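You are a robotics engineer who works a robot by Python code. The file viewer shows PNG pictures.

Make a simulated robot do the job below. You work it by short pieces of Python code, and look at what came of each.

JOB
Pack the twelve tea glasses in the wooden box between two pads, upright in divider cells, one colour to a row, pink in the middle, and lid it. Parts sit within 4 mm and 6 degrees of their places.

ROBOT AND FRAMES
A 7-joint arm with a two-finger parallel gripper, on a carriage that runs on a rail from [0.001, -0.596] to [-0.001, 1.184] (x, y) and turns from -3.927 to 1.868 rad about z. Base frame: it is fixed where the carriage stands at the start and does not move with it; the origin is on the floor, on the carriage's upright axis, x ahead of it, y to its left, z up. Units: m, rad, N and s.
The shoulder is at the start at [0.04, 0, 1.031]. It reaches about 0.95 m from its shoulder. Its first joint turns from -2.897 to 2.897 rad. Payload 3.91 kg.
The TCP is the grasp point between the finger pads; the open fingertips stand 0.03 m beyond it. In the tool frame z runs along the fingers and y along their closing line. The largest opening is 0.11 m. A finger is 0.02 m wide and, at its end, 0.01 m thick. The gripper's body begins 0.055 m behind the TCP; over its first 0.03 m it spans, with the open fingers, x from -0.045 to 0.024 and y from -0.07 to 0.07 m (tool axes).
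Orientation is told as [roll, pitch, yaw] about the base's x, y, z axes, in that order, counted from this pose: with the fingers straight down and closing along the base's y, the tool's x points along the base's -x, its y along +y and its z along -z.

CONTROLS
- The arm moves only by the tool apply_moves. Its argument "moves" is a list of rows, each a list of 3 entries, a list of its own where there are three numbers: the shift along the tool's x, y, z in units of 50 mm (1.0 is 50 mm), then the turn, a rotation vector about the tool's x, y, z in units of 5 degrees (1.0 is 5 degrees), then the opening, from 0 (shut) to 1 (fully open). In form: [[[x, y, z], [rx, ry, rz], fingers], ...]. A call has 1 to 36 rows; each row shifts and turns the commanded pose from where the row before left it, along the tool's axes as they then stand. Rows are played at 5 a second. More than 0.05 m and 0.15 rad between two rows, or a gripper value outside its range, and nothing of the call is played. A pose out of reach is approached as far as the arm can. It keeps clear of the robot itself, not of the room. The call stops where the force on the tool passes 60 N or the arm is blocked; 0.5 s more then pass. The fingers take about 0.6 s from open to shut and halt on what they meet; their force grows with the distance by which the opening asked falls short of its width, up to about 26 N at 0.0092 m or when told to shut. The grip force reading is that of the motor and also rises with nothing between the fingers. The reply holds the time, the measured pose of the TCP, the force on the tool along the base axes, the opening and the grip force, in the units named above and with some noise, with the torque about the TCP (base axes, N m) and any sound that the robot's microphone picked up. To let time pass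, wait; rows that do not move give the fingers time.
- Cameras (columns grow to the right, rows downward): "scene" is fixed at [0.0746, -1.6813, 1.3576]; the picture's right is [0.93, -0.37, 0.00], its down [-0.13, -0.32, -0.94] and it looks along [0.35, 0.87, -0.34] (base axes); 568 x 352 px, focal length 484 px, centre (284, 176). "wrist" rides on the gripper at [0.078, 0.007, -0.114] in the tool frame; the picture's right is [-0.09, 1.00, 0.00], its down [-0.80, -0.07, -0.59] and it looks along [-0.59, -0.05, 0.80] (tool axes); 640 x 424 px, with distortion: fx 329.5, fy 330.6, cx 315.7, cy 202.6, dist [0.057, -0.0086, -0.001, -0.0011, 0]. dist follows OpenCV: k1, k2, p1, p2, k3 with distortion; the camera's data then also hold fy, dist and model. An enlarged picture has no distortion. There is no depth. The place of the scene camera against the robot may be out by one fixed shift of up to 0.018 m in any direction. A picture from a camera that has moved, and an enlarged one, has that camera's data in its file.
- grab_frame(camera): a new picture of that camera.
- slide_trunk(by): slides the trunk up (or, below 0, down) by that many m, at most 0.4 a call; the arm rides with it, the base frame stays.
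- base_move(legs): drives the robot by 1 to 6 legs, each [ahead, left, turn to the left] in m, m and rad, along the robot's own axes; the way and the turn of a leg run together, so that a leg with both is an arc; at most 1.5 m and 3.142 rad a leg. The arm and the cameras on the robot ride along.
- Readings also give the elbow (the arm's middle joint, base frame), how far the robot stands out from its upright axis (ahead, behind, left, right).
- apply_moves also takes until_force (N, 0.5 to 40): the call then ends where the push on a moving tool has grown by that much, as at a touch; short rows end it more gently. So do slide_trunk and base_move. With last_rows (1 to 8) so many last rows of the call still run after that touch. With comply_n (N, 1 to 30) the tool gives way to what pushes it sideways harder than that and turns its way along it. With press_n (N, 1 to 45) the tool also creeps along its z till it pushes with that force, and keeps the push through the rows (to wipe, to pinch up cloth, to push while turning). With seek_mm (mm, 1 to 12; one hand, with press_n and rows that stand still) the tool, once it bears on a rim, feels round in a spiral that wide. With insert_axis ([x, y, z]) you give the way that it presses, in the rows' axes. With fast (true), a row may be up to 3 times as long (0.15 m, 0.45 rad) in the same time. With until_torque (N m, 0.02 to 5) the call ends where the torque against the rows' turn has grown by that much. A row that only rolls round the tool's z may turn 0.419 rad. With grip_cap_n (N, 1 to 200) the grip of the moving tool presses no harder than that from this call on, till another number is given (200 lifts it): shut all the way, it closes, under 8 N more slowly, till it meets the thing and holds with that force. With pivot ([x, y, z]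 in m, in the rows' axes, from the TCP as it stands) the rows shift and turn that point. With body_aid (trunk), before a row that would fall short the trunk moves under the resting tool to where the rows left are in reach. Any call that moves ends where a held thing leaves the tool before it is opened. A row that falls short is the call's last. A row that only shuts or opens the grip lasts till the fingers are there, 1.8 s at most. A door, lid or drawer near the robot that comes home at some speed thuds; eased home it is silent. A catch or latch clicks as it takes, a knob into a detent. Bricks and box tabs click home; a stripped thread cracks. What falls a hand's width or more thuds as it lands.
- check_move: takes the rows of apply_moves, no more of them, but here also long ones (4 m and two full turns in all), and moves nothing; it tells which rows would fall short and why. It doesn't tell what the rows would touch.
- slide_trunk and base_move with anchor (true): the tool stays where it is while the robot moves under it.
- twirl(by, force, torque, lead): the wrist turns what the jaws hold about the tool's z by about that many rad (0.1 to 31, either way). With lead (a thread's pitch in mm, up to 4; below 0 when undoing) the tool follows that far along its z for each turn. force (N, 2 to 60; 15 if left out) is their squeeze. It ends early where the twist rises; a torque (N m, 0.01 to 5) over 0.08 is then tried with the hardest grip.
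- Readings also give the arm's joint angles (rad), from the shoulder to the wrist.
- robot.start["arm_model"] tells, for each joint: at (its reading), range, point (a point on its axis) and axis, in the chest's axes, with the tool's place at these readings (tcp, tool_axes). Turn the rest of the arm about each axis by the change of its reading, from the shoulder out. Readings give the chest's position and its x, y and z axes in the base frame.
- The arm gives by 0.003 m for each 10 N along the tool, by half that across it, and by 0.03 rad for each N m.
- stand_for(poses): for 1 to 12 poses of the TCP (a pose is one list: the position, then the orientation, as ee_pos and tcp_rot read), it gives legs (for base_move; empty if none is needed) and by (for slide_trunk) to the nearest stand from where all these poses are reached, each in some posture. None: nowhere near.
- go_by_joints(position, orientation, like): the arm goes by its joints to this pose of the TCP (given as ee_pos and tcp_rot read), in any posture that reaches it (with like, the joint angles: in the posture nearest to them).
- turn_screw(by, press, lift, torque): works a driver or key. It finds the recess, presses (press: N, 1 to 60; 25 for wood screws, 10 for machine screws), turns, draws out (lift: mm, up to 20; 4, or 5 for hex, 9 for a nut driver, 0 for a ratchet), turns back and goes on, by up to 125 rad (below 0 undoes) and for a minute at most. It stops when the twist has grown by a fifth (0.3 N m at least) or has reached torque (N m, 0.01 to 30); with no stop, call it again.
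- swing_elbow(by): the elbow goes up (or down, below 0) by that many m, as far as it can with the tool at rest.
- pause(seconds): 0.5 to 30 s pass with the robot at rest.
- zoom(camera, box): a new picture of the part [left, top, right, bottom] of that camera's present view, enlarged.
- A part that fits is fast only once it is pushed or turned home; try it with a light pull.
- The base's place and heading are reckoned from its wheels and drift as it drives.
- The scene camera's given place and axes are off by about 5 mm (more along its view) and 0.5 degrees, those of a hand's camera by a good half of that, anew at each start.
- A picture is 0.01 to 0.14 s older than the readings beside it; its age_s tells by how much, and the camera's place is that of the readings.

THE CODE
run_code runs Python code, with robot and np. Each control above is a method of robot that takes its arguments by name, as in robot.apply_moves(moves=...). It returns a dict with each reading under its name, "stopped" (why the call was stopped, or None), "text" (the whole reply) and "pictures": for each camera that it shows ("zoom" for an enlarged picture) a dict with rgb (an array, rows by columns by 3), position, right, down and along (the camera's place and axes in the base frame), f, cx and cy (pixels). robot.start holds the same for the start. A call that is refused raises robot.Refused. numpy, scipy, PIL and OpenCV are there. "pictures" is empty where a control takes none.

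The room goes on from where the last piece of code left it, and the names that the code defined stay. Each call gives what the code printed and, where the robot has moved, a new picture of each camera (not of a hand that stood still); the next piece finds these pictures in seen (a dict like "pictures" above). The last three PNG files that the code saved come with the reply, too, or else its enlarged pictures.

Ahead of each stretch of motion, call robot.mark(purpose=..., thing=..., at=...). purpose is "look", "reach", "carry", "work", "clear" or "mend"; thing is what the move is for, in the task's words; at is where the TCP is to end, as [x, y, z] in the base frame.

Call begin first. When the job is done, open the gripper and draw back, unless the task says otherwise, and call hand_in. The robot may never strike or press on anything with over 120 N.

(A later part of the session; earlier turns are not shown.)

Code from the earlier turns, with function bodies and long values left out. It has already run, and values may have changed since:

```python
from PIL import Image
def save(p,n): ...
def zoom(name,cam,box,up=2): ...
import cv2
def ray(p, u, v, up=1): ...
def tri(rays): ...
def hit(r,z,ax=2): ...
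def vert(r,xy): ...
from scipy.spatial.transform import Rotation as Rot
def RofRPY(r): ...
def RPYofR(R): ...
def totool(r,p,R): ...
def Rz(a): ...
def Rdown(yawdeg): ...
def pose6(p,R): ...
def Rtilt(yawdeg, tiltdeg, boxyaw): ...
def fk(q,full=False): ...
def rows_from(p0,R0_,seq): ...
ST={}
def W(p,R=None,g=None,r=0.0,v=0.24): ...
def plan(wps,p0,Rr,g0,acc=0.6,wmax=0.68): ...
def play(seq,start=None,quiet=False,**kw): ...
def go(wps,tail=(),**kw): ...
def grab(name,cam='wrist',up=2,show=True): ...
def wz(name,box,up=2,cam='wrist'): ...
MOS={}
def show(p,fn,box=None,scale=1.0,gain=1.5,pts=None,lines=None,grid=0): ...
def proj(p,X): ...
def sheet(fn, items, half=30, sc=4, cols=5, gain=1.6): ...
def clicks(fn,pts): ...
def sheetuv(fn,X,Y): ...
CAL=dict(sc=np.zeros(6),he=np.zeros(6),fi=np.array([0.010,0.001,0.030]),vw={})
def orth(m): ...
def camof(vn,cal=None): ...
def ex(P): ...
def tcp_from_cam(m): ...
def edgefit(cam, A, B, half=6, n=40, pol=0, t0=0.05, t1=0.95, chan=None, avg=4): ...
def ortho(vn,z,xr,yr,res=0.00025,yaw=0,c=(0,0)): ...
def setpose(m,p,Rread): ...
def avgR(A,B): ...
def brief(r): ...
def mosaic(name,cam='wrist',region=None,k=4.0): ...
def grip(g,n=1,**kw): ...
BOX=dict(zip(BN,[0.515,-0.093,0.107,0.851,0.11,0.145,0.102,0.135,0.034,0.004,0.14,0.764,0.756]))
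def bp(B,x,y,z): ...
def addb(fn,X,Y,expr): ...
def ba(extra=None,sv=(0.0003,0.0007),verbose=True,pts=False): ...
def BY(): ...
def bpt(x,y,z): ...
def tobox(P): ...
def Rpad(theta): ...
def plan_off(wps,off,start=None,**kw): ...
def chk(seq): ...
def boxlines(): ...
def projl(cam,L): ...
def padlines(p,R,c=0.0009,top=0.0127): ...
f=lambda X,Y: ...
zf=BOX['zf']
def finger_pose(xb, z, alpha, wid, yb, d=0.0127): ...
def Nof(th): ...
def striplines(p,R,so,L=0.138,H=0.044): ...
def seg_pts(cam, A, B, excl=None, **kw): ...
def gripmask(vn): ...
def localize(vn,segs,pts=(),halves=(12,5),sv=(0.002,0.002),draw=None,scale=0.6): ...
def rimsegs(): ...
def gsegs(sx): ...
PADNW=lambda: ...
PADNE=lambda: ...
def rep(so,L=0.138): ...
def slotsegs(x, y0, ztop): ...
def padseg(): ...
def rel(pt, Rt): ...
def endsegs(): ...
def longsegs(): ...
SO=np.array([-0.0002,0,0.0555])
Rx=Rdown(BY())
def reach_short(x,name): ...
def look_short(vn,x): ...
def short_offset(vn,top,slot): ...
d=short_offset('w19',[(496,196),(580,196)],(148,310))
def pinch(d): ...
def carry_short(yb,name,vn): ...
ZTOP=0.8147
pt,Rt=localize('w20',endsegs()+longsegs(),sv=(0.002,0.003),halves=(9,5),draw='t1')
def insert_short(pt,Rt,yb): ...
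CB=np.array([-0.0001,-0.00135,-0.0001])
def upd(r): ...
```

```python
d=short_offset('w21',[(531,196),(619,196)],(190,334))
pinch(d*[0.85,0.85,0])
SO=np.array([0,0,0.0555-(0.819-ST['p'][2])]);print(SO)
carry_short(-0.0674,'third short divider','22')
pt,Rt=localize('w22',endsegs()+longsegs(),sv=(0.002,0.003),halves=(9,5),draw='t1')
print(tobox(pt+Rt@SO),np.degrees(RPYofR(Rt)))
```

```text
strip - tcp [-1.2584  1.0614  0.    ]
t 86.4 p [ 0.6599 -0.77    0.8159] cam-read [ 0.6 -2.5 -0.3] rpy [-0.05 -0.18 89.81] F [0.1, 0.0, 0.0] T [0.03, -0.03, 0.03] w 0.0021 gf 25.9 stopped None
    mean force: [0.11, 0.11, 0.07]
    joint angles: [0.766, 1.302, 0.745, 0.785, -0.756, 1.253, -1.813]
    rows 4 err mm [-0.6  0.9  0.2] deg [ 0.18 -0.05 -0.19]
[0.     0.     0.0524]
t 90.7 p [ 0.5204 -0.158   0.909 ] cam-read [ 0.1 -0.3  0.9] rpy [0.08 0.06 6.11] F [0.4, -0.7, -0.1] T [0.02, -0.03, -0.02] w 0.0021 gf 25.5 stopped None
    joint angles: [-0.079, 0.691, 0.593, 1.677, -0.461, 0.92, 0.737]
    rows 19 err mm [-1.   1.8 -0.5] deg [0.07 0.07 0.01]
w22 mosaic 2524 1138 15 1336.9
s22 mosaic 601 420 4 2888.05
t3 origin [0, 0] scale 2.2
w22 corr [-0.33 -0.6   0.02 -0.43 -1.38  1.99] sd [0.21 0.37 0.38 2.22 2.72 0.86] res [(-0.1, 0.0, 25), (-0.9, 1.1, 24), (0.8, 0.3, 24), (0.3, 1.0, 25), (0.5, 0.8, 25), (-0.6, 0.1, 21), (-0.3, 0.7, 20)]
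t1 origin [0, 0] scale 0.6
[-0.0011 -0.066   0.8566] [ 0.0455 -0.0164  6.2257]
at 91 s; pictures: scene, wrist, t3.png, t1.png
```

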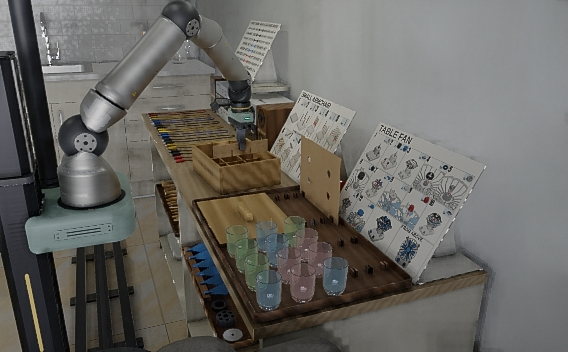

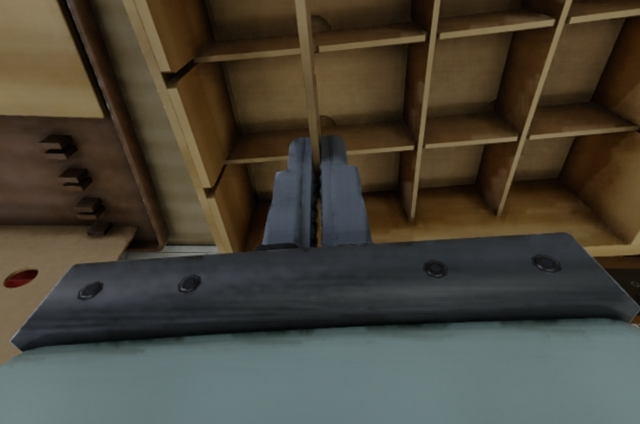

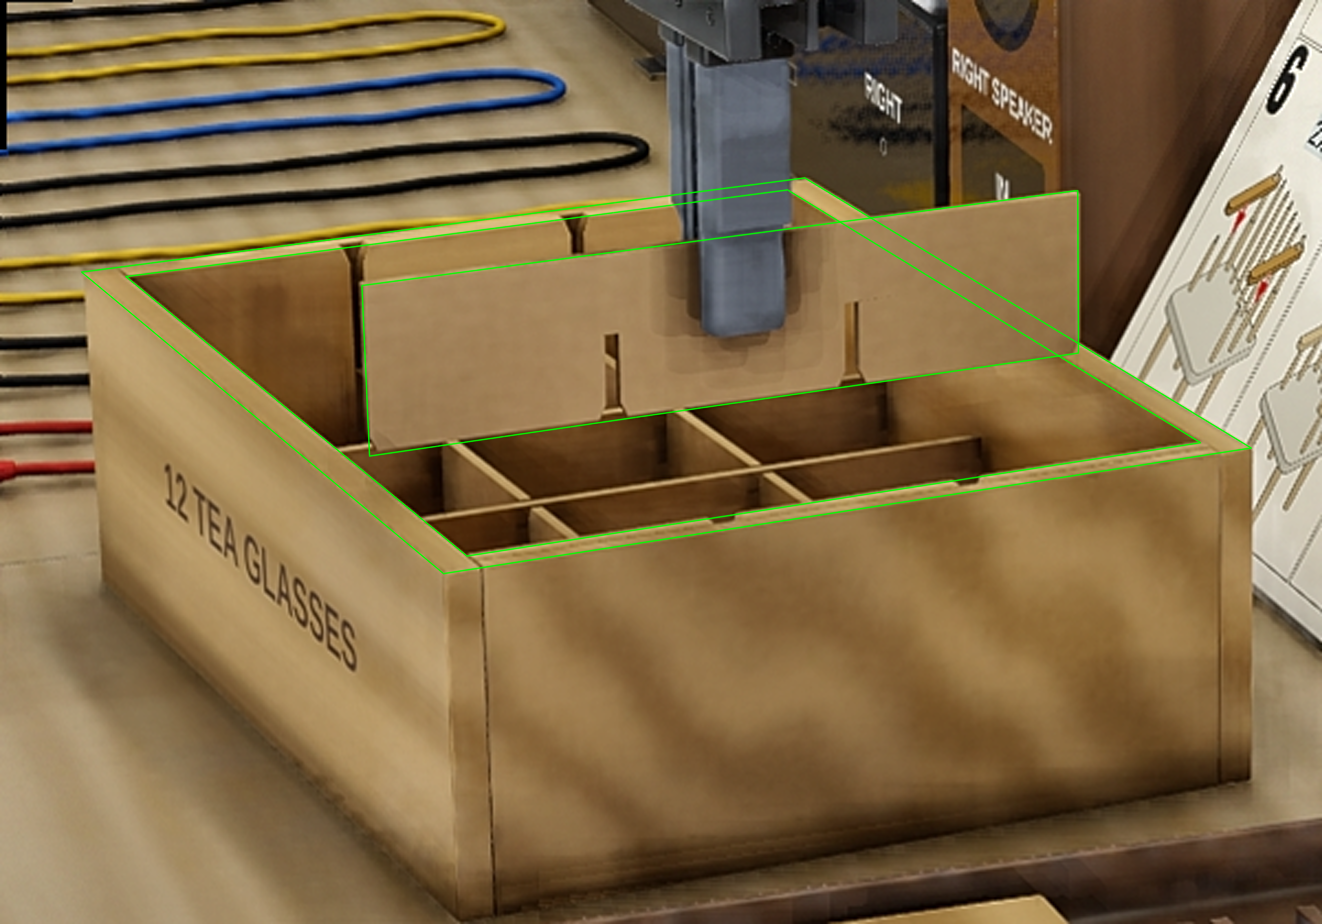

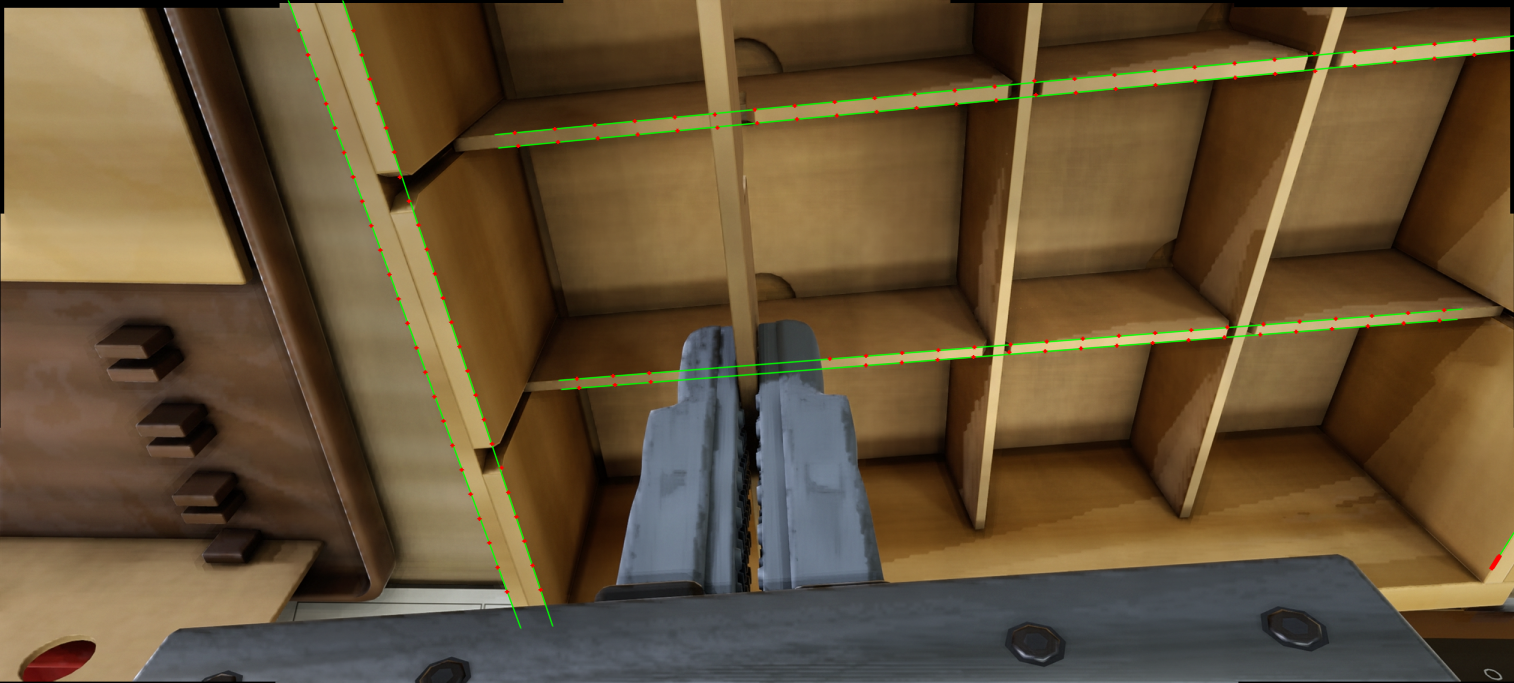

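```python
e=tobox(hit(ray(camof('w22'),754,116,0.6),ZTOP));print(e,[tobox(hit(ray(camof('w22'),*uv,0.6),ZTOP)) for uv in [(1026,90),(1324,62),(998,350),(1243,331)]])
insert_short(pt,Rt,-0.0671)
```

```text
[-0.0337 -0.0627  0.8147] [array([-0.0337,  0.0006,  0.8147]), array([-0.0335,  0.0674,  0.8147]), array([0.0334, 0.0006, 0.8147]), array([0.0335, 0.0675, 0.8147])]
t 95.0 p [ 0.5226 -0.1602  0.821 ] cam-read [-0.6 -0.7 -0.5] rpy [ 0.08 -0.06  6.12] F [0.8, 1.0, 0.6] T [-0.01, -0.07, 0.01] w 0.0021 gf 26.3 stopped stopped in row 12: the force on the tool changed by as much as was asked; the commanded pose now lies on the row's line, as far along as the tool got
    joint angles: [-0.129, 0.833, 0.513, 1.696, -0.552, 0.761, 0.794]
    stopped in row 12: the force on the tool changed by as much as was asked; the commanded pose now lies on the row's line, as far along as the tool got
    rows 12 err mm [ 1.4 -0.7 -0.1] deg [ 0.08 -0.05  0.02]
[ 0.0013 -0.0679  0.7687]
sx mosaic 601 420 4 2888.05
t2 origin [0, 0] scale 1.5
at 95 s; pictures: scene, wrist, t2.png
```

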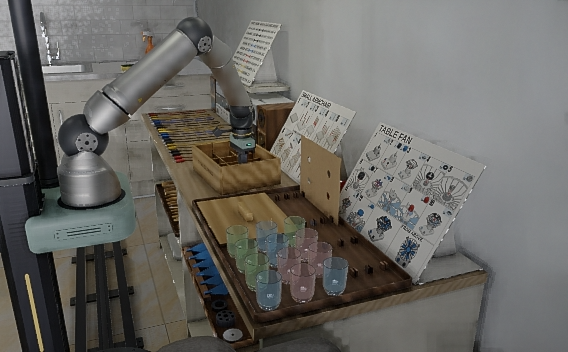

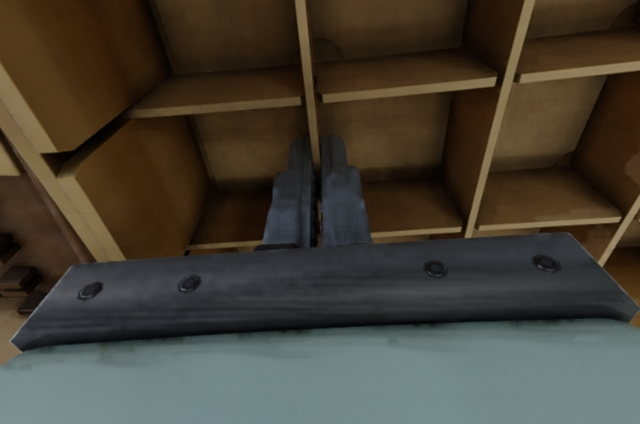

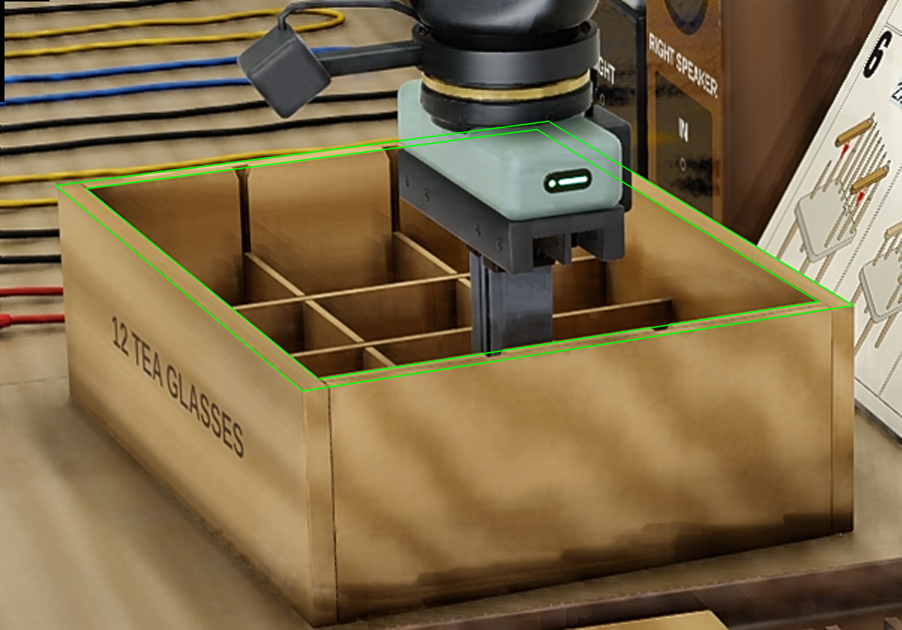

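```python
ims=[]
for v in ('w1','s2'):
    im,xs,ys=ortho(v,0.8325,(0.315,0.55),(-0.92,-0.615),0.0004);im=(im*1.7).clip(0,255).astype(np.uint8).copy()
    for gx in (0.3585,0.4335,0.5085):
        for gy in (-0.6575,-0.7325,-0.8075,-0.8825):
            cv2.circle(im,(int(((gx-0.315)/0.0004-0.5)*16),int(((-0.615-gy)/0.0004-0.5)*16)),int(0.027/0.0004*16),(255,255,0),1,cv2.LINE_AA,4)
    ims.append(im)
Image.fromarray(np.hstack(ims)).save('t1.png')
show(MOS['s2'],'t2',[700,1060,860,1290],4.5)
```

```text
t2 origin [700, 1060] scale 4.5
at 95 s; pictures: t1.png, t2.png
```

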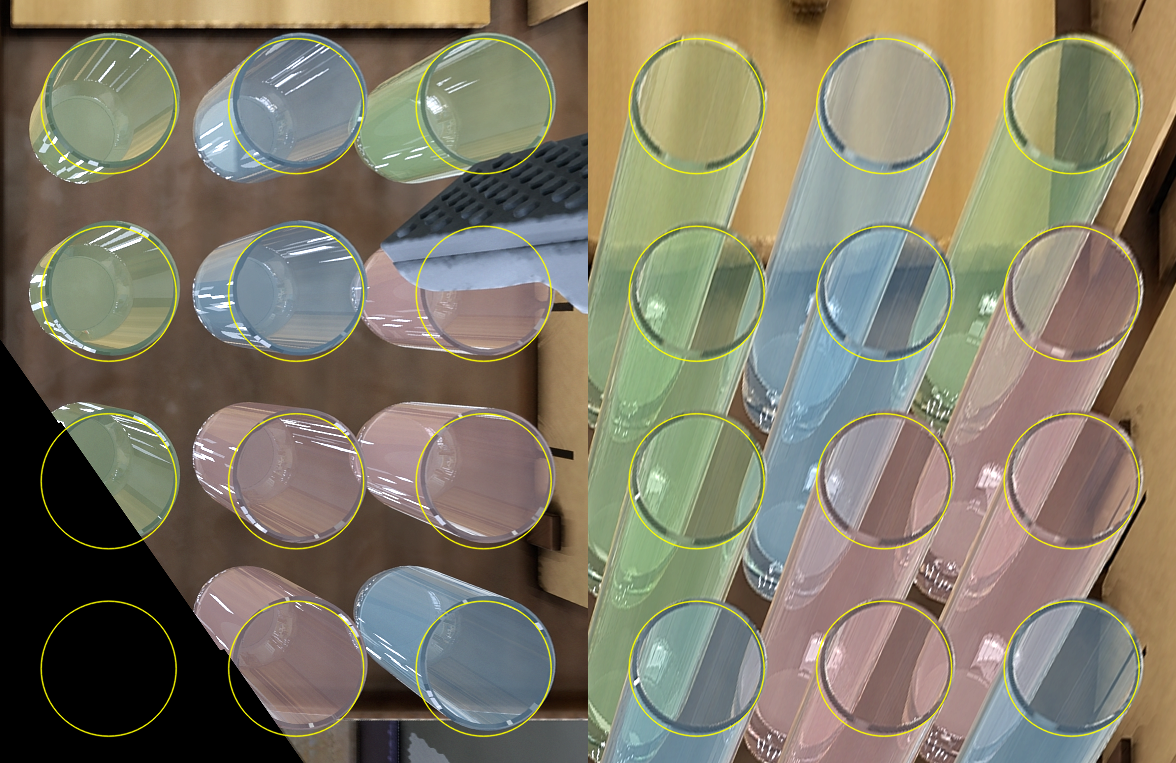

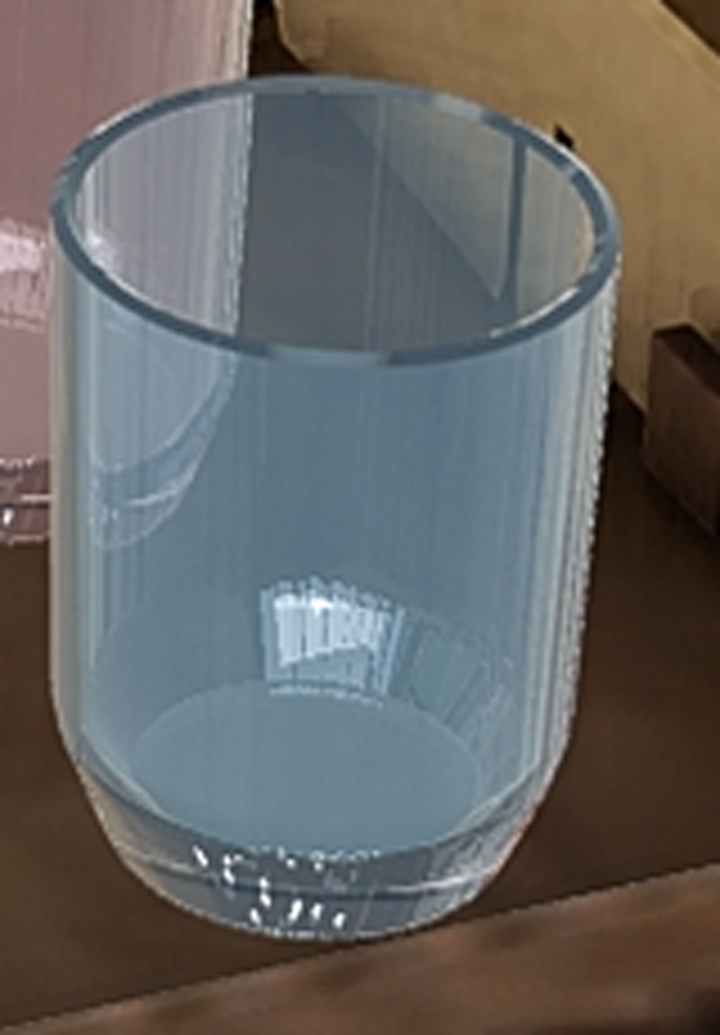

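```python
from scipy.optimize import minimize
def grads(m,sig):
    key='G%g'%sig
    if key not in m:
        im=cv2.GaussianBlur(np.log(m['rgb'].astype(np.float32)+12),(0,0),sig)
        m[key]=(cv2.Sobel(im,cv2.CV_32F,1,0,ksize=1)*sig,cv2.Sobel(im,cv2.CV_32F,0,1,ksize=1)*sig)
    return m[key]
ANG=np.linspace(0,2*np.pi,180,endpoint=False)
def ringscore(m,cam,C,radii,sig,axes=None,ex_=None):
    gx,gy=grads(m,sig);u,v=axes if axes is not None else (np.array([1.,0,0]),np.array([0,1.,0]))
    D=np.outer(np.cos(ANG),u)+np.outer(np.sin(ANG),v);s=0
    for r in radii:
        uv=proj(cam,C+r*D);t=np.roll(uv,-1,0)-np.roll(uv,1,0);n=np.c_[t[:,1],-t[:,0]];n/=np.linalg.norm(n,axis=1)[:,None]
        X=(uv[:,0]-0.5).astype(np.float32)[None];Y=(uv[:,1]-0.5).astype(np.float32)[None]
        g=np.linalg.norm(cv2.remap(gx,X,Y,cv2.INTER_LINEAR)[0]*n[:,:1]+cv2.remap(gy,X,Y,cv2.INTER_LINEAR)[0]*n[:,1:],axis=1)
        g=g/(g+0.15)
        if ex_ is not None: g=g*(~ex_(uv))
        s+=g.mean()
    return s
RO,RI=0.02675,0.02475
def fitring(vn,C0,rng=0.005,freez=True,cam=None,radii=None):
    m=MOS[vn];cam=cam or camof(vn);ex_=gripmask(vn) if m['cam']=='wrist' else None;C0=np.array(C0,float);radii=radii or (RO,RI)
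    g=np.arange(-rng,rng+1e-9,0.0005)
    best=max(((ringscore(m,cam,C0+[a,b,0],radii,3,None,ex_),a,b) for a in g for b in g))
    x=np.array([best[1],best[2],0])*1e3
    for sig in (3,1.5):
        f=lambda x:-ringscore(m,cam,C0+x*1e-3*[1,1,freez],radii,sig,None,ex_)+1e-4*x[2]**2
        x=minimize(f,x,method='Nelder-Mead',options=dict(initial_simplex=x+np.vstack([np.zeros(3),0.4*np.eye(3)]),xatol=0.02,fatol=1e-5)).x
    return C0+x*1e-3*[1,1,freez],-f(x)
def circ(C,r,axes=None):
    u,v=axes if axes is not None else (np.array([1.,0,0]),np.array([0,1.,0]))
    a=np.linspace(0,2*np.pi,49);return list(C+r*(np.outer(np.cos(a),u)+np.outer(np.sin(a),v)))
GL={}
for i in range(3):
    for j in range(4):
        C0=np.array([0.3597+0.075*i,-0.6557-0.075*j,0.8325])
        a,sa=fitring('w1',C0,0.003,False);b,sb=fitring('s2',C0,0.003,False)
        GL[(i,j)]=(a,b);print(i,j,((a-C0)*1e3).round(1),round(sa,2),((b-C0)*1e3).round(1),round(sb,2))
m=MOS['w1'];cam=camof('w1')
print([(round(r*1e3,2),round(np.mean([ringscore(m,cam,GL[k_][0],[r],1.5) for k_ in [(0,0),(0,1),(1,0),(1,1),(1,2),(2,2)]]),2)) for r in np.arange(0.0235,0.028,0.00025)])
```

```text
0 0 [0.3 0.5 0. ] 1.21 [1.2 0.9 0. ] 1.2
0 1 [0.2 0.3 0. ] 1.19 [-0.8 -2.2  0. ] 1.1
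0 2 [0.3 0.4 0. ] 0.69 [ 1.  -1.7  0. ] 1.06
0 3 [3. 3. 0.] -0.0 [ 1. -2.  0.] 1.13
1 0 [0.2 0.4 0. ] 1.27 [1.1 1.6 0. ] 1.23
1 1 [0.2 0.4 0. ] 1.2 [1.3 0.4 0. ] 1.17
1 2 [0.  0.4 0. ] 1.16 [-0.1 -0.6  0. ] 1.29
1 3 [2.5 0.1 0. ] 0.83 [-0.1 -0.9  0. ] 1.35
2 0 [0.1 3.1 0. ] 0.84 [1.5 0.9 0. ] 1.28
2 1 [0.1 0.4 0. ] 0.45 [2.1 0.5 0. ] 1.23
2 2 [0.2 0.5 0. ] 1.23 [1.7 0.1 0. ] 1.23
2 3 [0.3 0.5 0. ] 1.2 [ 1.9 -2.1  0. ] 1.15
[(np.float64(23.5), np.float64(0.26)), (np.float64(23.75), np.float64(0.34)), (np.float64(24.0), np.float64(0.44)), (np.float64(24.25), np.float64(0.51)), (np.float64(24.5), np.float64(0.54)), (np.float64(24.75), np.float64(0.52)), (np.float64(25.0), np.float64(0.46)), (np.float64(25.25), np.float64(0.39)), (np.float64(25.5), np.float64(0.39)), (np.float64(25.75), np.float64(0.41)), (np.float64(26.0), np.float64(0.43)), (np.float64(26.25), np.float64(0.48)), (np.float64(26.5), np.float64(0.59)), (np.float64(26.75), np.float64(0.68)), (np.float64(27.0), np.float64(0.71)), (np.float64(27.25), np.float64(0.68)), (np.float64(27.5), np.float64(0.61)), (np.float64(27.75), np.float64(0.5))]
at 95 s; pictures: none, as the robot has not moved
```

```python
RO,RI=0.027,0.0245;ZG=0.8325
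def gpos(i,j): return np.array([0.3599+0.075*i,-0.6553-0.075*j,ZG])
CX={'W':-0.0672,'M':0.0,'E':0.0672};CY=[-0.1007,-0.0335,0.0335,0.1007]
JOBS=[((1,0),'blue','E',3,-45,1),((0,0),'green','W',0,-45,-1),((2,0),'green','W',3,45,1),((0,1),'green','W',2,45,1),((1,1),'blue','E',2,45,-1),((2,1),'pink','M',3,45,1),
      ((0,2),'green','W',1,45,1),((1,2),'pink','M',2,45,1),((2,2),'pink','M',1,45,1),((0,3),'blue','E',1,45,-1),((1,3),'pink','M',0,45,-1),((2,3),'blue','E',0,45,-1)]
def job(n):
    ij,col,cx,cy,yaw,sg=JOBS[n];R=Rdown(BY()+yaw);GO=np.array([0,sg*0.0247,0.011])
    return dict(C=gpos(*ij),name=col+' tea glass',cell=(CX[cx],CY[cy]),R=R,GO=GO,sg=sg)
def fl(p): return [float(x) for x in p]
robot.mark(purpose='clear',thing='third short divider',at=[float(ST['p'][0]),float(ST['p'][1]),0.92])
grip(0.17)
J=job(0);P=J['C']-J['R']@J['GO']
robot.mark(purpose='reach',thing=J['name'],at=fl(P))
p=ST['p']
go([W([p[0],p[1],0.92],r=0.04),W(P+[0,0,0.065],J['R'],0.18,r=0.03),W(P+[0,0,0.026],v=0.1)])
def tcam(vn): return camof(vn,dict(CAL,vw={}))
def glass_in_tool(vn,guess,draw=None,freez=True,rng=0.004):
    m=MOS[vn];p,R=m['tcp'];C,s=fitring(vn,p+R@guess,rng,freez,cam=tcam(vn));g=R.T@(C-p)
    print('glass in tool',(g*1e3).round(1),'score',round(s,2),'world',C)
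    if draw:
        L=projl(tcam(vn),[circ(C,RO)]);q=L[0]
        show(m,draw,[q[:,0].min()-150,q[:,1].min()-120,q[:,0].max()+150,q[:,1].max()+120],0.9,lines=L,gain=1.8)
    return g,C
m=mosaic('g0a',region=[150,0,510,285])
g,C=glass_in_tool('g0a',ST['R'].T@(J['C']-ST['p']),'t1')
```

```text
t 95.7 p [ 0.5232 -0.1602  0.821 ] cam-read [-0.  -1.  -0.5] rpy [-0.34  0.12  6.17] F [-0.1, -0.6, -0.9] T [-0.01, -0.02, 0.03] w 0.0182 gf 0.1 stopped None
    mean force: [-0.08, -0.06, -0.3]
    joint angles: [-0.134, 0.834, 0.51, 1.689, -0.552, 0.771, 0.796]
    rows 1 err mm [ 0.5 -0.  -0. ] deg [-0.43  0.13  0.04]
t 99.1 p [ 0.4166 -0.6725  0.8669] cam-read [ 0.2 -1.2 -0.9] rpy [  0.06   0.08 -38.92] F [0.5, -0.3, -0.7] T [-0.01, 0.0, 0.03] w 0.0193 gf 0.2 stopped None
    joint angles: [0.845, 0.529, 0.305, 2.026, -0.262, 0.627, 0.309]
    rows 15 err mm [-2.8  2.  -2.6] deg [ 0.1   0.02 -0.03]
g0a mosaic 1435 1129 9 1325.4
glass in tool [-4.2 25.6 33.7] score 1.02 world [ 0.4359 -0.6551  0.8332]
t1 origin [512, 271] scale 0.9
at 99 s; pictures: scene, wrist, t1.png
```

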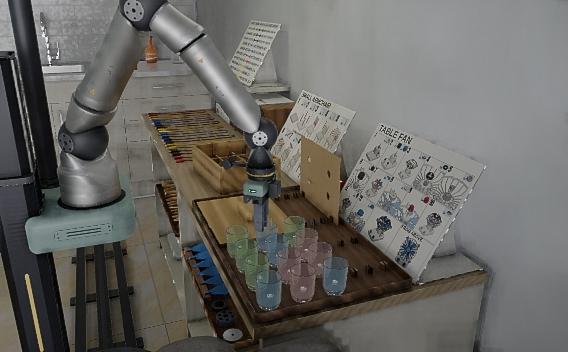

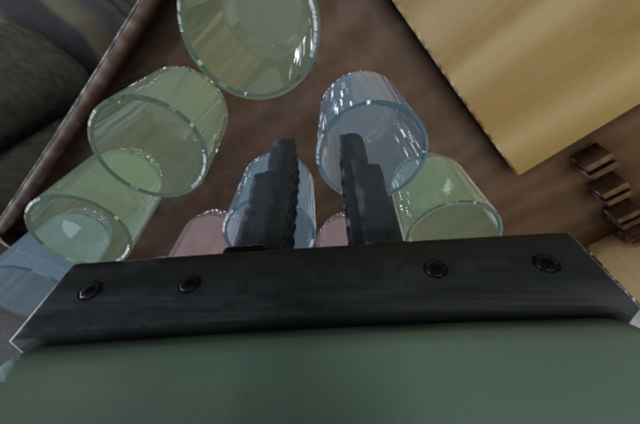

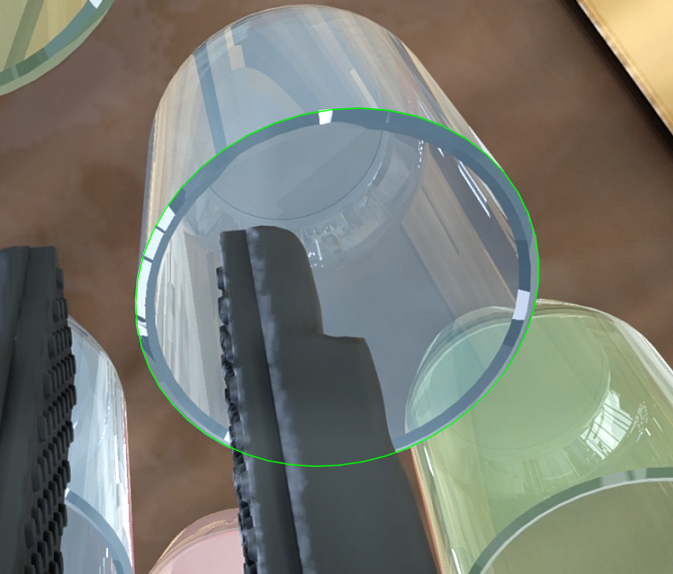

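```python
EST=dict(p=ST['p']+np.array([0.0014,-0.001,0.0013]),R=ST['R'].copy())
_play0=play
def play(seq,start=None,quiet=False,**kw):
    S=start if start is not None else (ST['p'].copy(),ST['R'].copy())
    r=_play0(seq,start=S,quiet=quiet,**kw)
    EST['p']=EST['p']+(seq[-1][0]-S[0]);EST['R']=seq[-1][1]@S[1].T@EST['R']
    if r['stopped']: EST['p'][2]=ST['p'][2]
    d=ST['p']-EST['p'];w_=Rot.from_matrix(ST['R']@EST['R'].T).as_rotvec()
    if not quiet: print('    meas-est',(d*1e3).round(1))
    EST['p']=EST['p']+0.3*d;EST['R']=Rot.from_rotvec(0.3*w_).as_matrix()@EST['R']
    return r
def golong(wps,pre=(),**kw):
    S=(EST['p'].copy(),EST['R'].copy());seq=[(S[0],S[1],g) for g in pre]
    seq+=plan(wps,S[0],S[1],pre[-1] if len(pre) else ST['g'])
    return play(seq,start=S,**kw)
P=C-J['R']@J['GO']
r=go([W(P+[0,0,0.017],J['R'],v=0.03),W(P,v=0.03)],until_force=3.0)
m=mosaic('g0b',region=[150,0,510,285])
g,C=glass_in_tool('g0b',J['GO'],'t1')
```

```text
t 100.5 p [ 0.4203 -0.6749  0.8453] cam-read [-0.6 -0.9  0.1] rpy [  0.04   0.17 -39.15] F [-0.4, 0.2, -0.7] T [0.01, 0.01, -0.01] w 0.0193 gf 0.0 stopped None
    joint angles: [0.822, 0.581, 0.283, 2.011, -0.278, 0.588, 0.326]
    rows 5 err mm [-0.1 -0.5  1.1] deg [ 0.14  0.11 -0.25]
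    meas-est [-1.5  0.5 -0.2]
g0b mosaic 1435 1129 9 1325.4
glass in tool [ 1.5 24.8 12.7] score 0.97 world [ 0.4348 -0.6547  0.8326]
t1 origin [499, 290] scale 0.9
at 101 s; pictures: scene, wrist, t1.png
```

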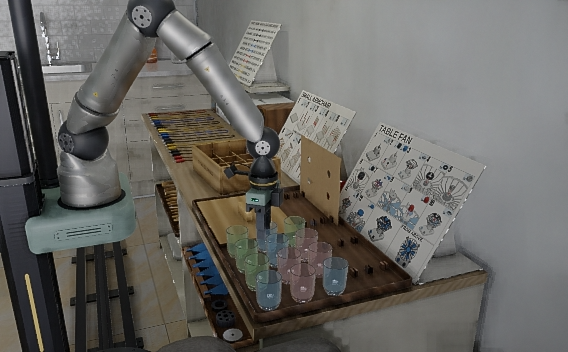

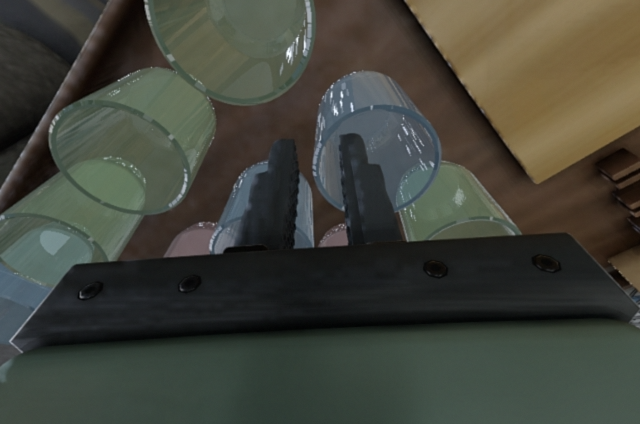

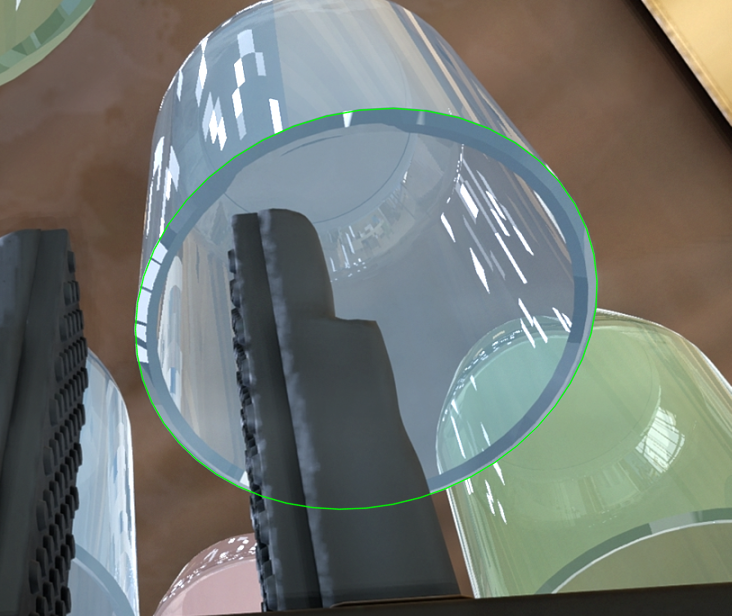

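```python
r=grip(0.0,grip_cap_n=18)
m=mosaic('g0c',region=[150,0,510,285])
g,C=glass_in_tool('g0c',J['GO'],'t1')
```

```text
t 101.8 p [ 0.4201 -0.6761  0.845 ] cam-read [ 0.1 -0.8 -0.2] rpy [  0.56  -0.03 -39.3 ] F [1.0, 0.7, 2.8] T [0.14, -0.17, -0.01] w 0.0051 gf 16.1 stopped None
    mean force: [0.42, 0.4, 1.19]
    joint angles: [0.834, 0.579, 0.29, 2.016, -0.269, 0.583, 0.316]
    rows 1 err mm [-0.3 -1.2 -0.3] deg [ 0.28 -0.49 -0.16]
    meas-est [-1.3 -0.9 -0.5]
g0c mosaic 1435 1129 9 1325.4
glass in tool [-1.1 24.3 14.1] score 0.69 world [ 0.4364 -0.6579  0.8311]
t1 origin [497, 312] scale 0.9
at 102 s; pictures: scene, wrist, t1.png
```

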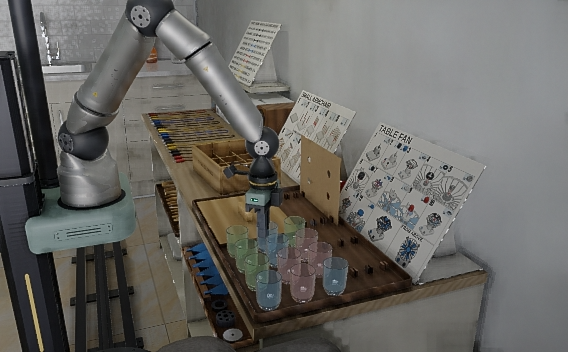

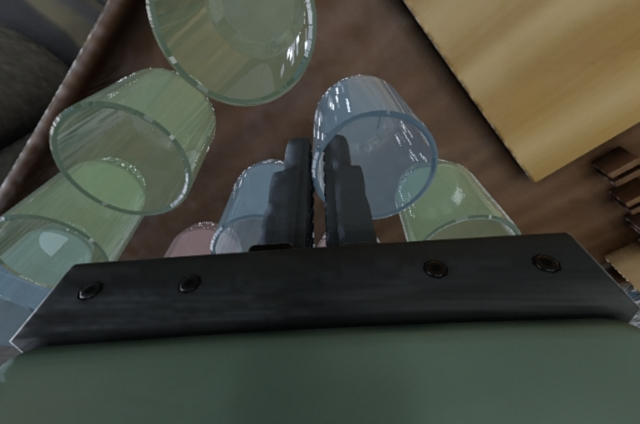

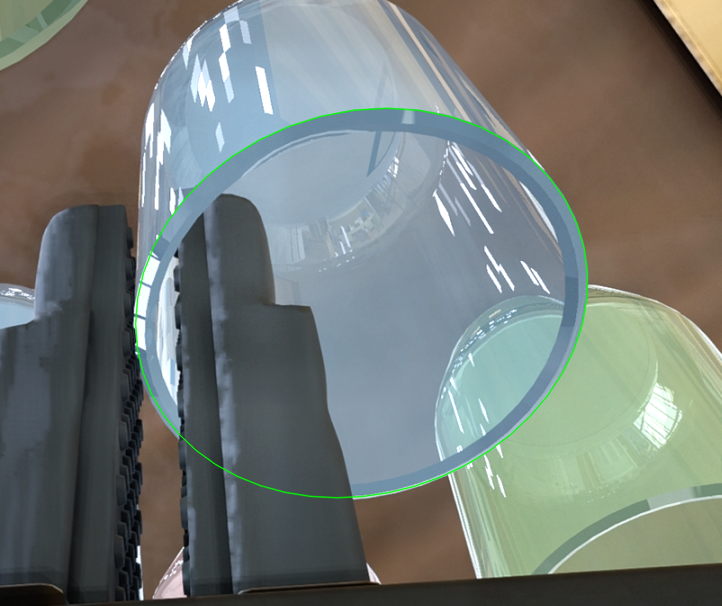

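```python
HG=0.0685;RB=0.020
def fitglass(vn,guess,draw=None,tilt0=(0,0),rng=0.004,base=True):
    m=MOS[vn];p,R=m['tcp'];cam=tcam(vn);ex_=gripmask(vn)
    C,_=fitring(vn,p+R@guess,rng,True,cam=cam);g0=R.T@(C-p)
    def pose(x):
        Q=R@Rot.from_rotvec([np.radians(x[3]),np.radians(x[4]),0]).as_matrix();return p+R@(g0+x[:3]*1e-3),Q
    best=None
    for t0 in [tilt0,(2,0),(-2,0),(0,2),(0,-2)]:
        x=np.r_[0,0,0,t0].astype(float)
        for sig in (3,1.5):
            def f(x):
                C,Q=pose(x);return -ringscore(m,cam,C,(RO,RI),sig,(Q[:,0],Q[:,1]),ex_)+2e-4*(x[3]**2+x[4]**2)
            x=minimize(f,x,method='Nelder-Mead',options=dict(initial_simplex=x+np.vstack([np.zeros(5),0.6*np.eye(5)]),xatol=0.02,fatol=1e-5)).x
        if best is None or f(x)<best[0]: best=(f(x),x)
    x=best[1];C,Q=pose(x);g=R.T@(C-p);ax=R.T@Q[:,2]
    print('rim in tool',(g*1e3).round(1),'tilt',x[3:].round(1),'score',round(-best[0],2),'base in tool',((g+HG*ax)*1e3).round(1))
    if draw:
        A=(Q[:,0],Q[:,1]);L=projl(cam,[circ(C,RO,A),circ(C+Q[:,2]*HG,RB,A),circ(C+Q[:,2]*0.052,RO,A)]);q=np.concatenate(L)
        show(m,draw,[q[:,0].min()-120,q[:,1].min()-80,q[:,0].max()+120,q[:,1].max()+80],0.9,lines=L,gain=1.8)
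    return g,ax
fitglass('g0b',J['GO']);fitglass('g0c',J['GO'])
robot.mark(purpose='carry',thing=J['name'],at=fl(bpt(*J['cell'],zf+0.003+HG)-J['R']@J['GO']))
p=ST['p']
r=go([W([p[0],p[1],0.93],J['R'],v=0.12)],tail=[0,0,0])
m=mosaic('g0d',region=[150,0,510,285])
g,ax=fitglass('g0d',J['GO'],'t1')
m=mosaic('sg','scene',[220,165,315,255],k=6.0)
p,R=m['tcp'];Q=R@Rot.from_rotvec(np.cross([0,0,1],ax)).as_matrix();A=(Q[:,0],Q[:,1]);C=p+R@g
show(m,'t2',scale=2,lines=projl(camof('sg'),[circ(C,RO,A),circ(C+Q[:,2]*HG,RB,A)]))
```

```text
rim in tool [ 1.5 24.8 12.6] tilt [ 0. -0.] score 0.97 base in tool [ 1.5 24.7 81.1]
rim in tool [-1.  24.2 13.7] tilt [ 1.3 -0.1] score 0.7 base in tool [-1.1 22.6 82.1]
t 103.5 p [ 0.4219 -0.6749  0.9302] cam-read [-0.2  0.6  0.6] rpy [ -0.19  -0.05 -38.78] F [0.2, -0.4, -1.1] T [0.01, 0.04, 0.03] w 0.0051 gf 16.0 stopped None
    mean force: [-0.06, 0.17, -0.8]
    joint angles: [0.888, 0.421, 0.365, 1.976, -0.213, 0.782, 0.267]
    rows 8 err mm [1.9 1.2 0.2] deg [-0.19  0.08  0.12]
    meas-est [ 0.9  0.6 -0.2]
g0d mosaic 1435 1129 9 1325.4
rim in tool [-1.4 24.5 14.7] tilt [ 1.4 -0.5] score 0.7 base in tool [-2.1 22.9 83.1]
t1 origin [525, 206] scale 0.9
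sg mosaic 571 540 4 2888.05
t2 origin [0, 0] scale 2
at 104 s; pictures: scene, wrist, t1.png, t2.png
```

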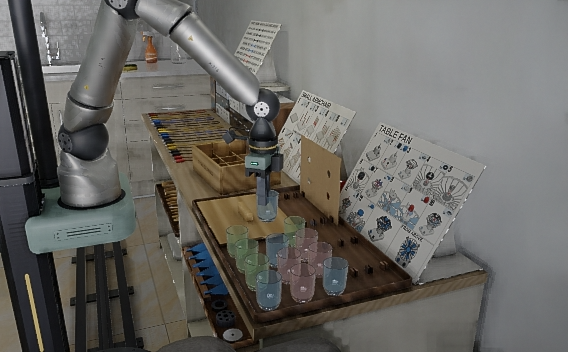

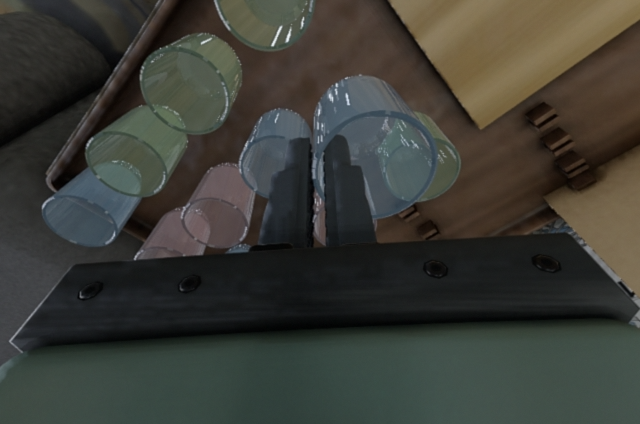

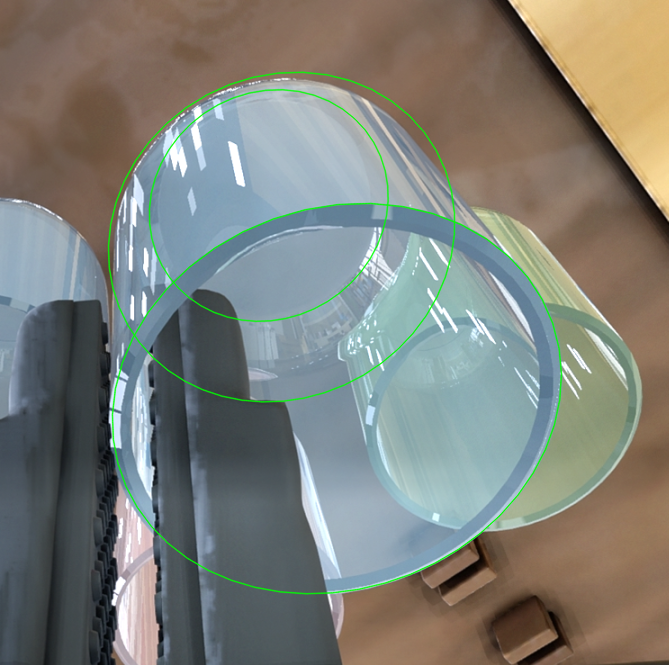

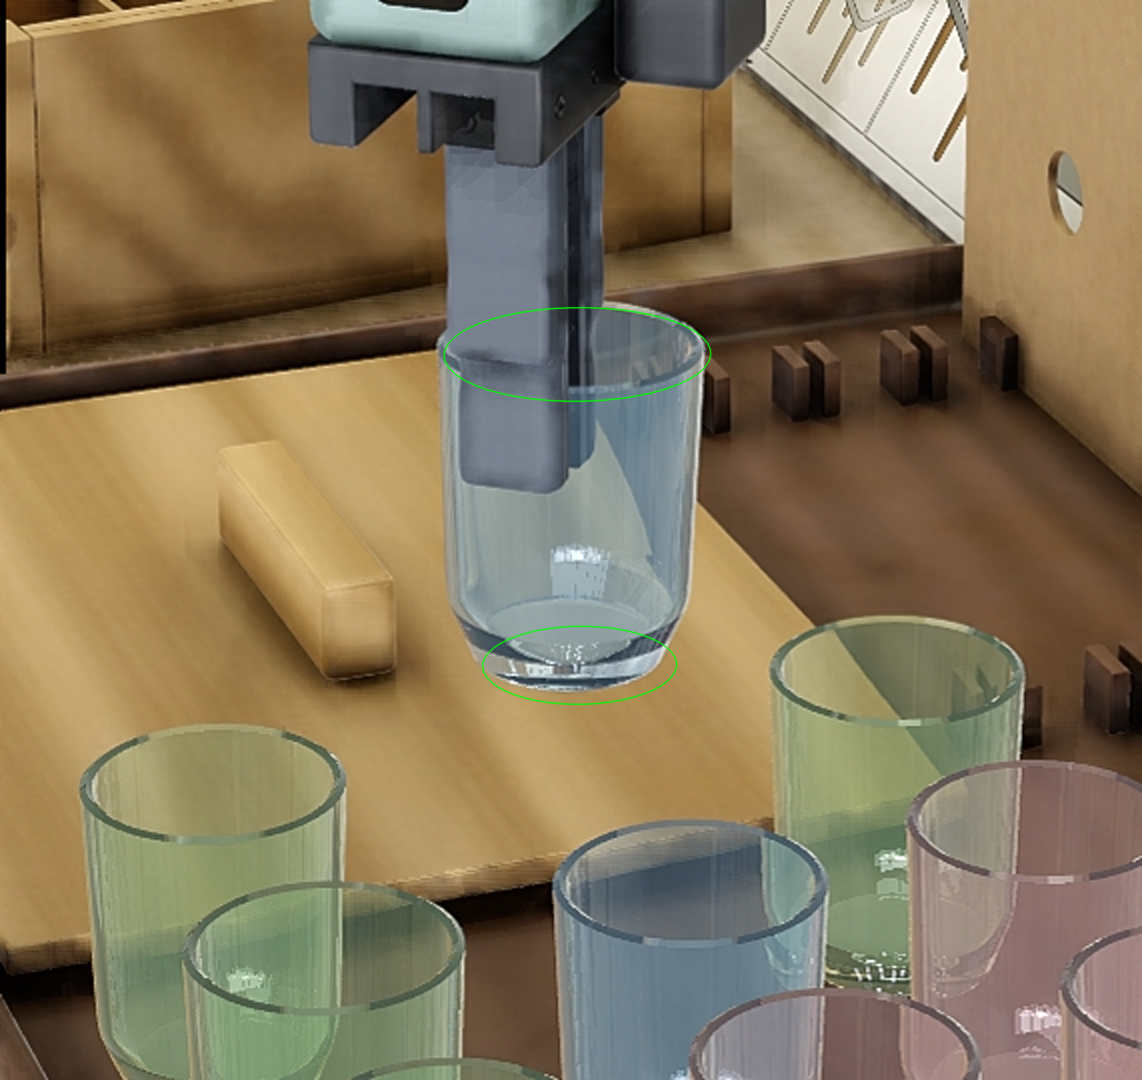

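```python
def ringscores(m,cam,Cs,radii,sig,axes,ex_):
    gx,gy=grads(m,sig);u,v=axes;D=np.outer(np.cos(ANG),u)+np.outer(np.sin(ANG),v);s=0;n_=len(Cs)
    for r in radii:
        uv=proj(cam,(Cs[:,None]+r*D[None]).reshape(-1,3)).reshape(n_,-1,2);t=np.roll(uv,-1,1)-np.roll(uv,1,1);n=np.stack([t[...,1],-t[...,0]],-1);n/=np.linalg.norm(n,axis=2)[...,None]
        X=(uv[...,0]-0.5).astype(np.float32);Y=(uv[...,1]-0.5).astype(np.float32)
        g=np.linalg.norm(cv2.remap(gx,X,Y,cv2.INTER_LINEAR)*n[...,:1]+cv2.remap(gy,X,Y,cv2.INTER_LINEAR)*n[...,1:],axis=2)
        g=g/(g+0.15)*(~ex_(uv.reshape(-1,2))).reshape(n_,-1);s=s+g.mean(1)
    return s
def fitglass(vn,guess,draw=None,rng=0.004,zr=0.003,tilt=True,verbose=True):
    m=MOS[vn];p,R=m['tcp'];cam=tcam(vn);ex_=gripmask(vn);guess=np.array(guess,float)
    gg=np.arange(-rng,rng+1e-9,0.0004);cands=[]
    for dz in np.arange(-zr,zr+1e-9,0.00075):
        G=np.array([[a,b,dz] for a in gg for b in gg])+guess
        s=ringscores(m,cam,p+G@R.T,(RO,RI),2.5,(R[:,0],R[:,1]),ex_)
        for i in np.argsort(-s)[:2]: cands.append((s[i],G[i]))
    cands.sort(key=lambda c:-c[0]);best=None
    def pose(x):
        Q=R@Rot.from_rotvec([np.radians(x[3])*tilt,np.radians(x[4])*tilt,0]).as_matrix();return p+R@(x[:3]*1e-3),Q
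    for s,g0 in cands[:8]:
        x=np.r_[g0*1e3,0,0]
        for sig in (2.5,1.5):
            def f(x):
                C,Q=pose(x);return -ringscores(m,cam,C[None],(RO,RI),sig,(Q[:,0],Q[:,1]),ex_)[0]+2e-3*(x[3]**2+x[4]**2)
            x=minimize(f,x,method='Nelder-Mead',options=dict(initial_simplex=x+np.vstack([np.zeros(5),np.diag([.4,.4,.5,1,1])]),xatol=0.03,fatol=1e-4)).x
        if best is None or f(x)<best[0]: best=(f(x),x)
    x=best[1];C,Q=pose(x);g=R.T@(C-p);ax=R.T@Q[:,2]
    if verbose: print(vn,'rim in tool',(g*1e3).round(1),'tilt',x[3:].round(1),'score',round(-best[0],2),'base in tool',((g+HG*ax)*1e3).round(1))
    if draw:
        A=(Q[:,0],Q[:,1]);L=projl(cam,[circ(C,RO,A),circ(C+Q[:,2]*0.055,RO,A)]);q=np.concatenate(L)
        show(m,draw,[q[:,0].min()-120,q[:,1].min()-60,q[:,0].max()+120,q[:,1].max()+60],0.9,lines=L,gain=1.8)
    return g,ax,-best[0]
fitglass('g0b',J['GO']);fitglass('g0c',J['GO']+[0,0,0.001]);g,ax,s=fitglass('g0d',J['GO']+[0,0,0.001],'t1')
p,R=m['tcp'];Q=R@Rot.from_rotvec(np.cross([0,0,1],ax)).as_matrix();A=(Q[:,0],Q[:,1]);C=p+R@g
show(m,'t2',[180,120,400,380],scale=3,lines=projl(camof('sg'),[circ(C,RO,A),circ(C+Q[:,2]*HG,RB,A)]))
```

```text
g0b rim in tool [ 1.5 24.8 12.6] tilt [ 0. -0.] score 0.97 base in tool [ 1.5 24.7 81.1]
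g0c rim in tool [-1.  24.2 13.8] tilt [ 1.  -0.1] score 0.69 base in tool [-1.1 23.1 82.3]
g0d rim in tool [-1.5 24.5 14.8] tilt [ 0.8 -0.5] score 0.7 base in tool [-2.1 23.5 83.3]
t1 origin [528, 219] scale 0.9
t2 origin [180, 120] scale 3
at 104 s; pictures: t1.png, t2.png
```

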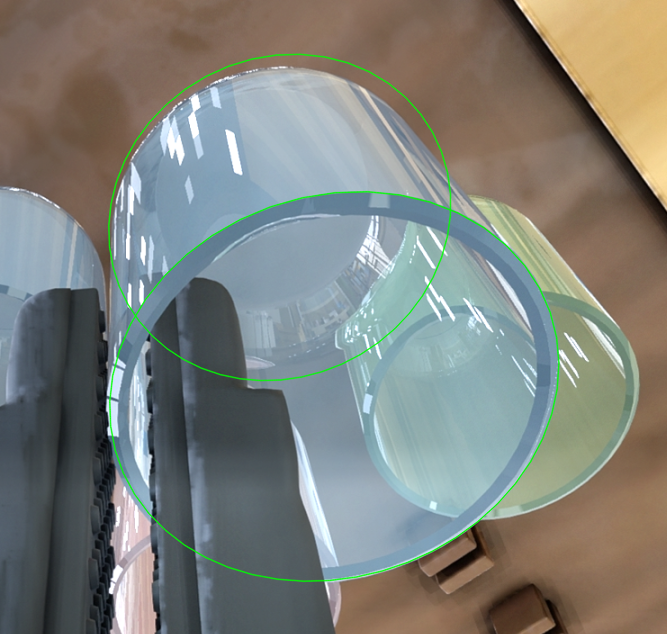

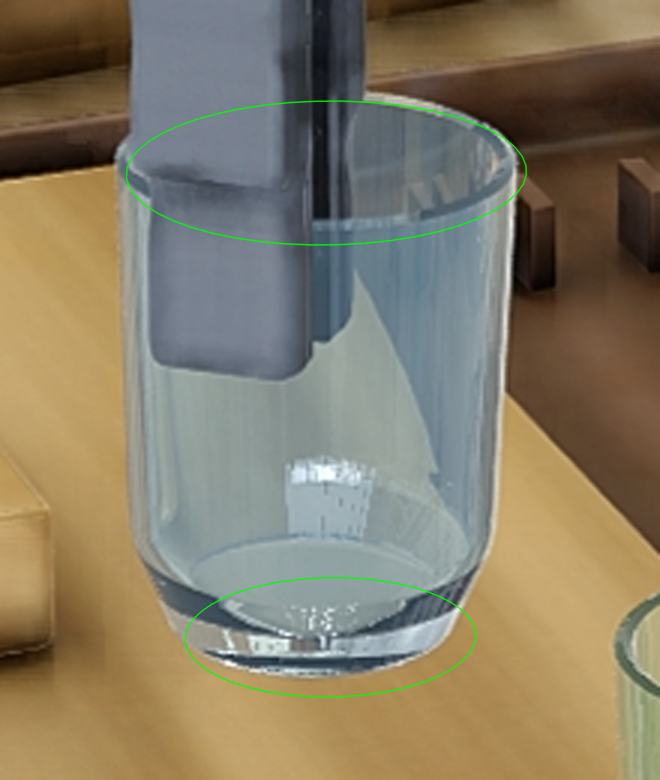

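```python
def fingerlines(p,R,w):
    L=[]
    for s in(-1,1):
        L.append([p+R@np.array([x,s*(w/2+y),0.03]) for x,y in((-.0097,.0008),(.0097,.0008),(.0097,.0105),(-.0097,.0105),(-.0097,.0008))])
    L.append([p+R@np.array([x,y,-0.055]) for x,y in((-.022,-.0555),(.022,-.0555),(.022,.0555),(-.022,.0555),(-.022,-.0555))])
    return L
show(m,'t2',[130,0,400,380],scale=2.6,lines=projl(camof('sg'),[circ(C,RO,A),circ(C+Q[:,2]*HG,RB,A)]+fingerlines(p,R,0.0051)))
mm=MOS['g0d'];cam=tcam('g0d')
show(mm,'t1',[620,380,1200,900],scale=2,gain=2.0)
```

```text
t2 origin [130, 0] scale 2.6
t1 origin [620, 380] scale 2
at 104 s; pictures: t2.png, t1.png
```

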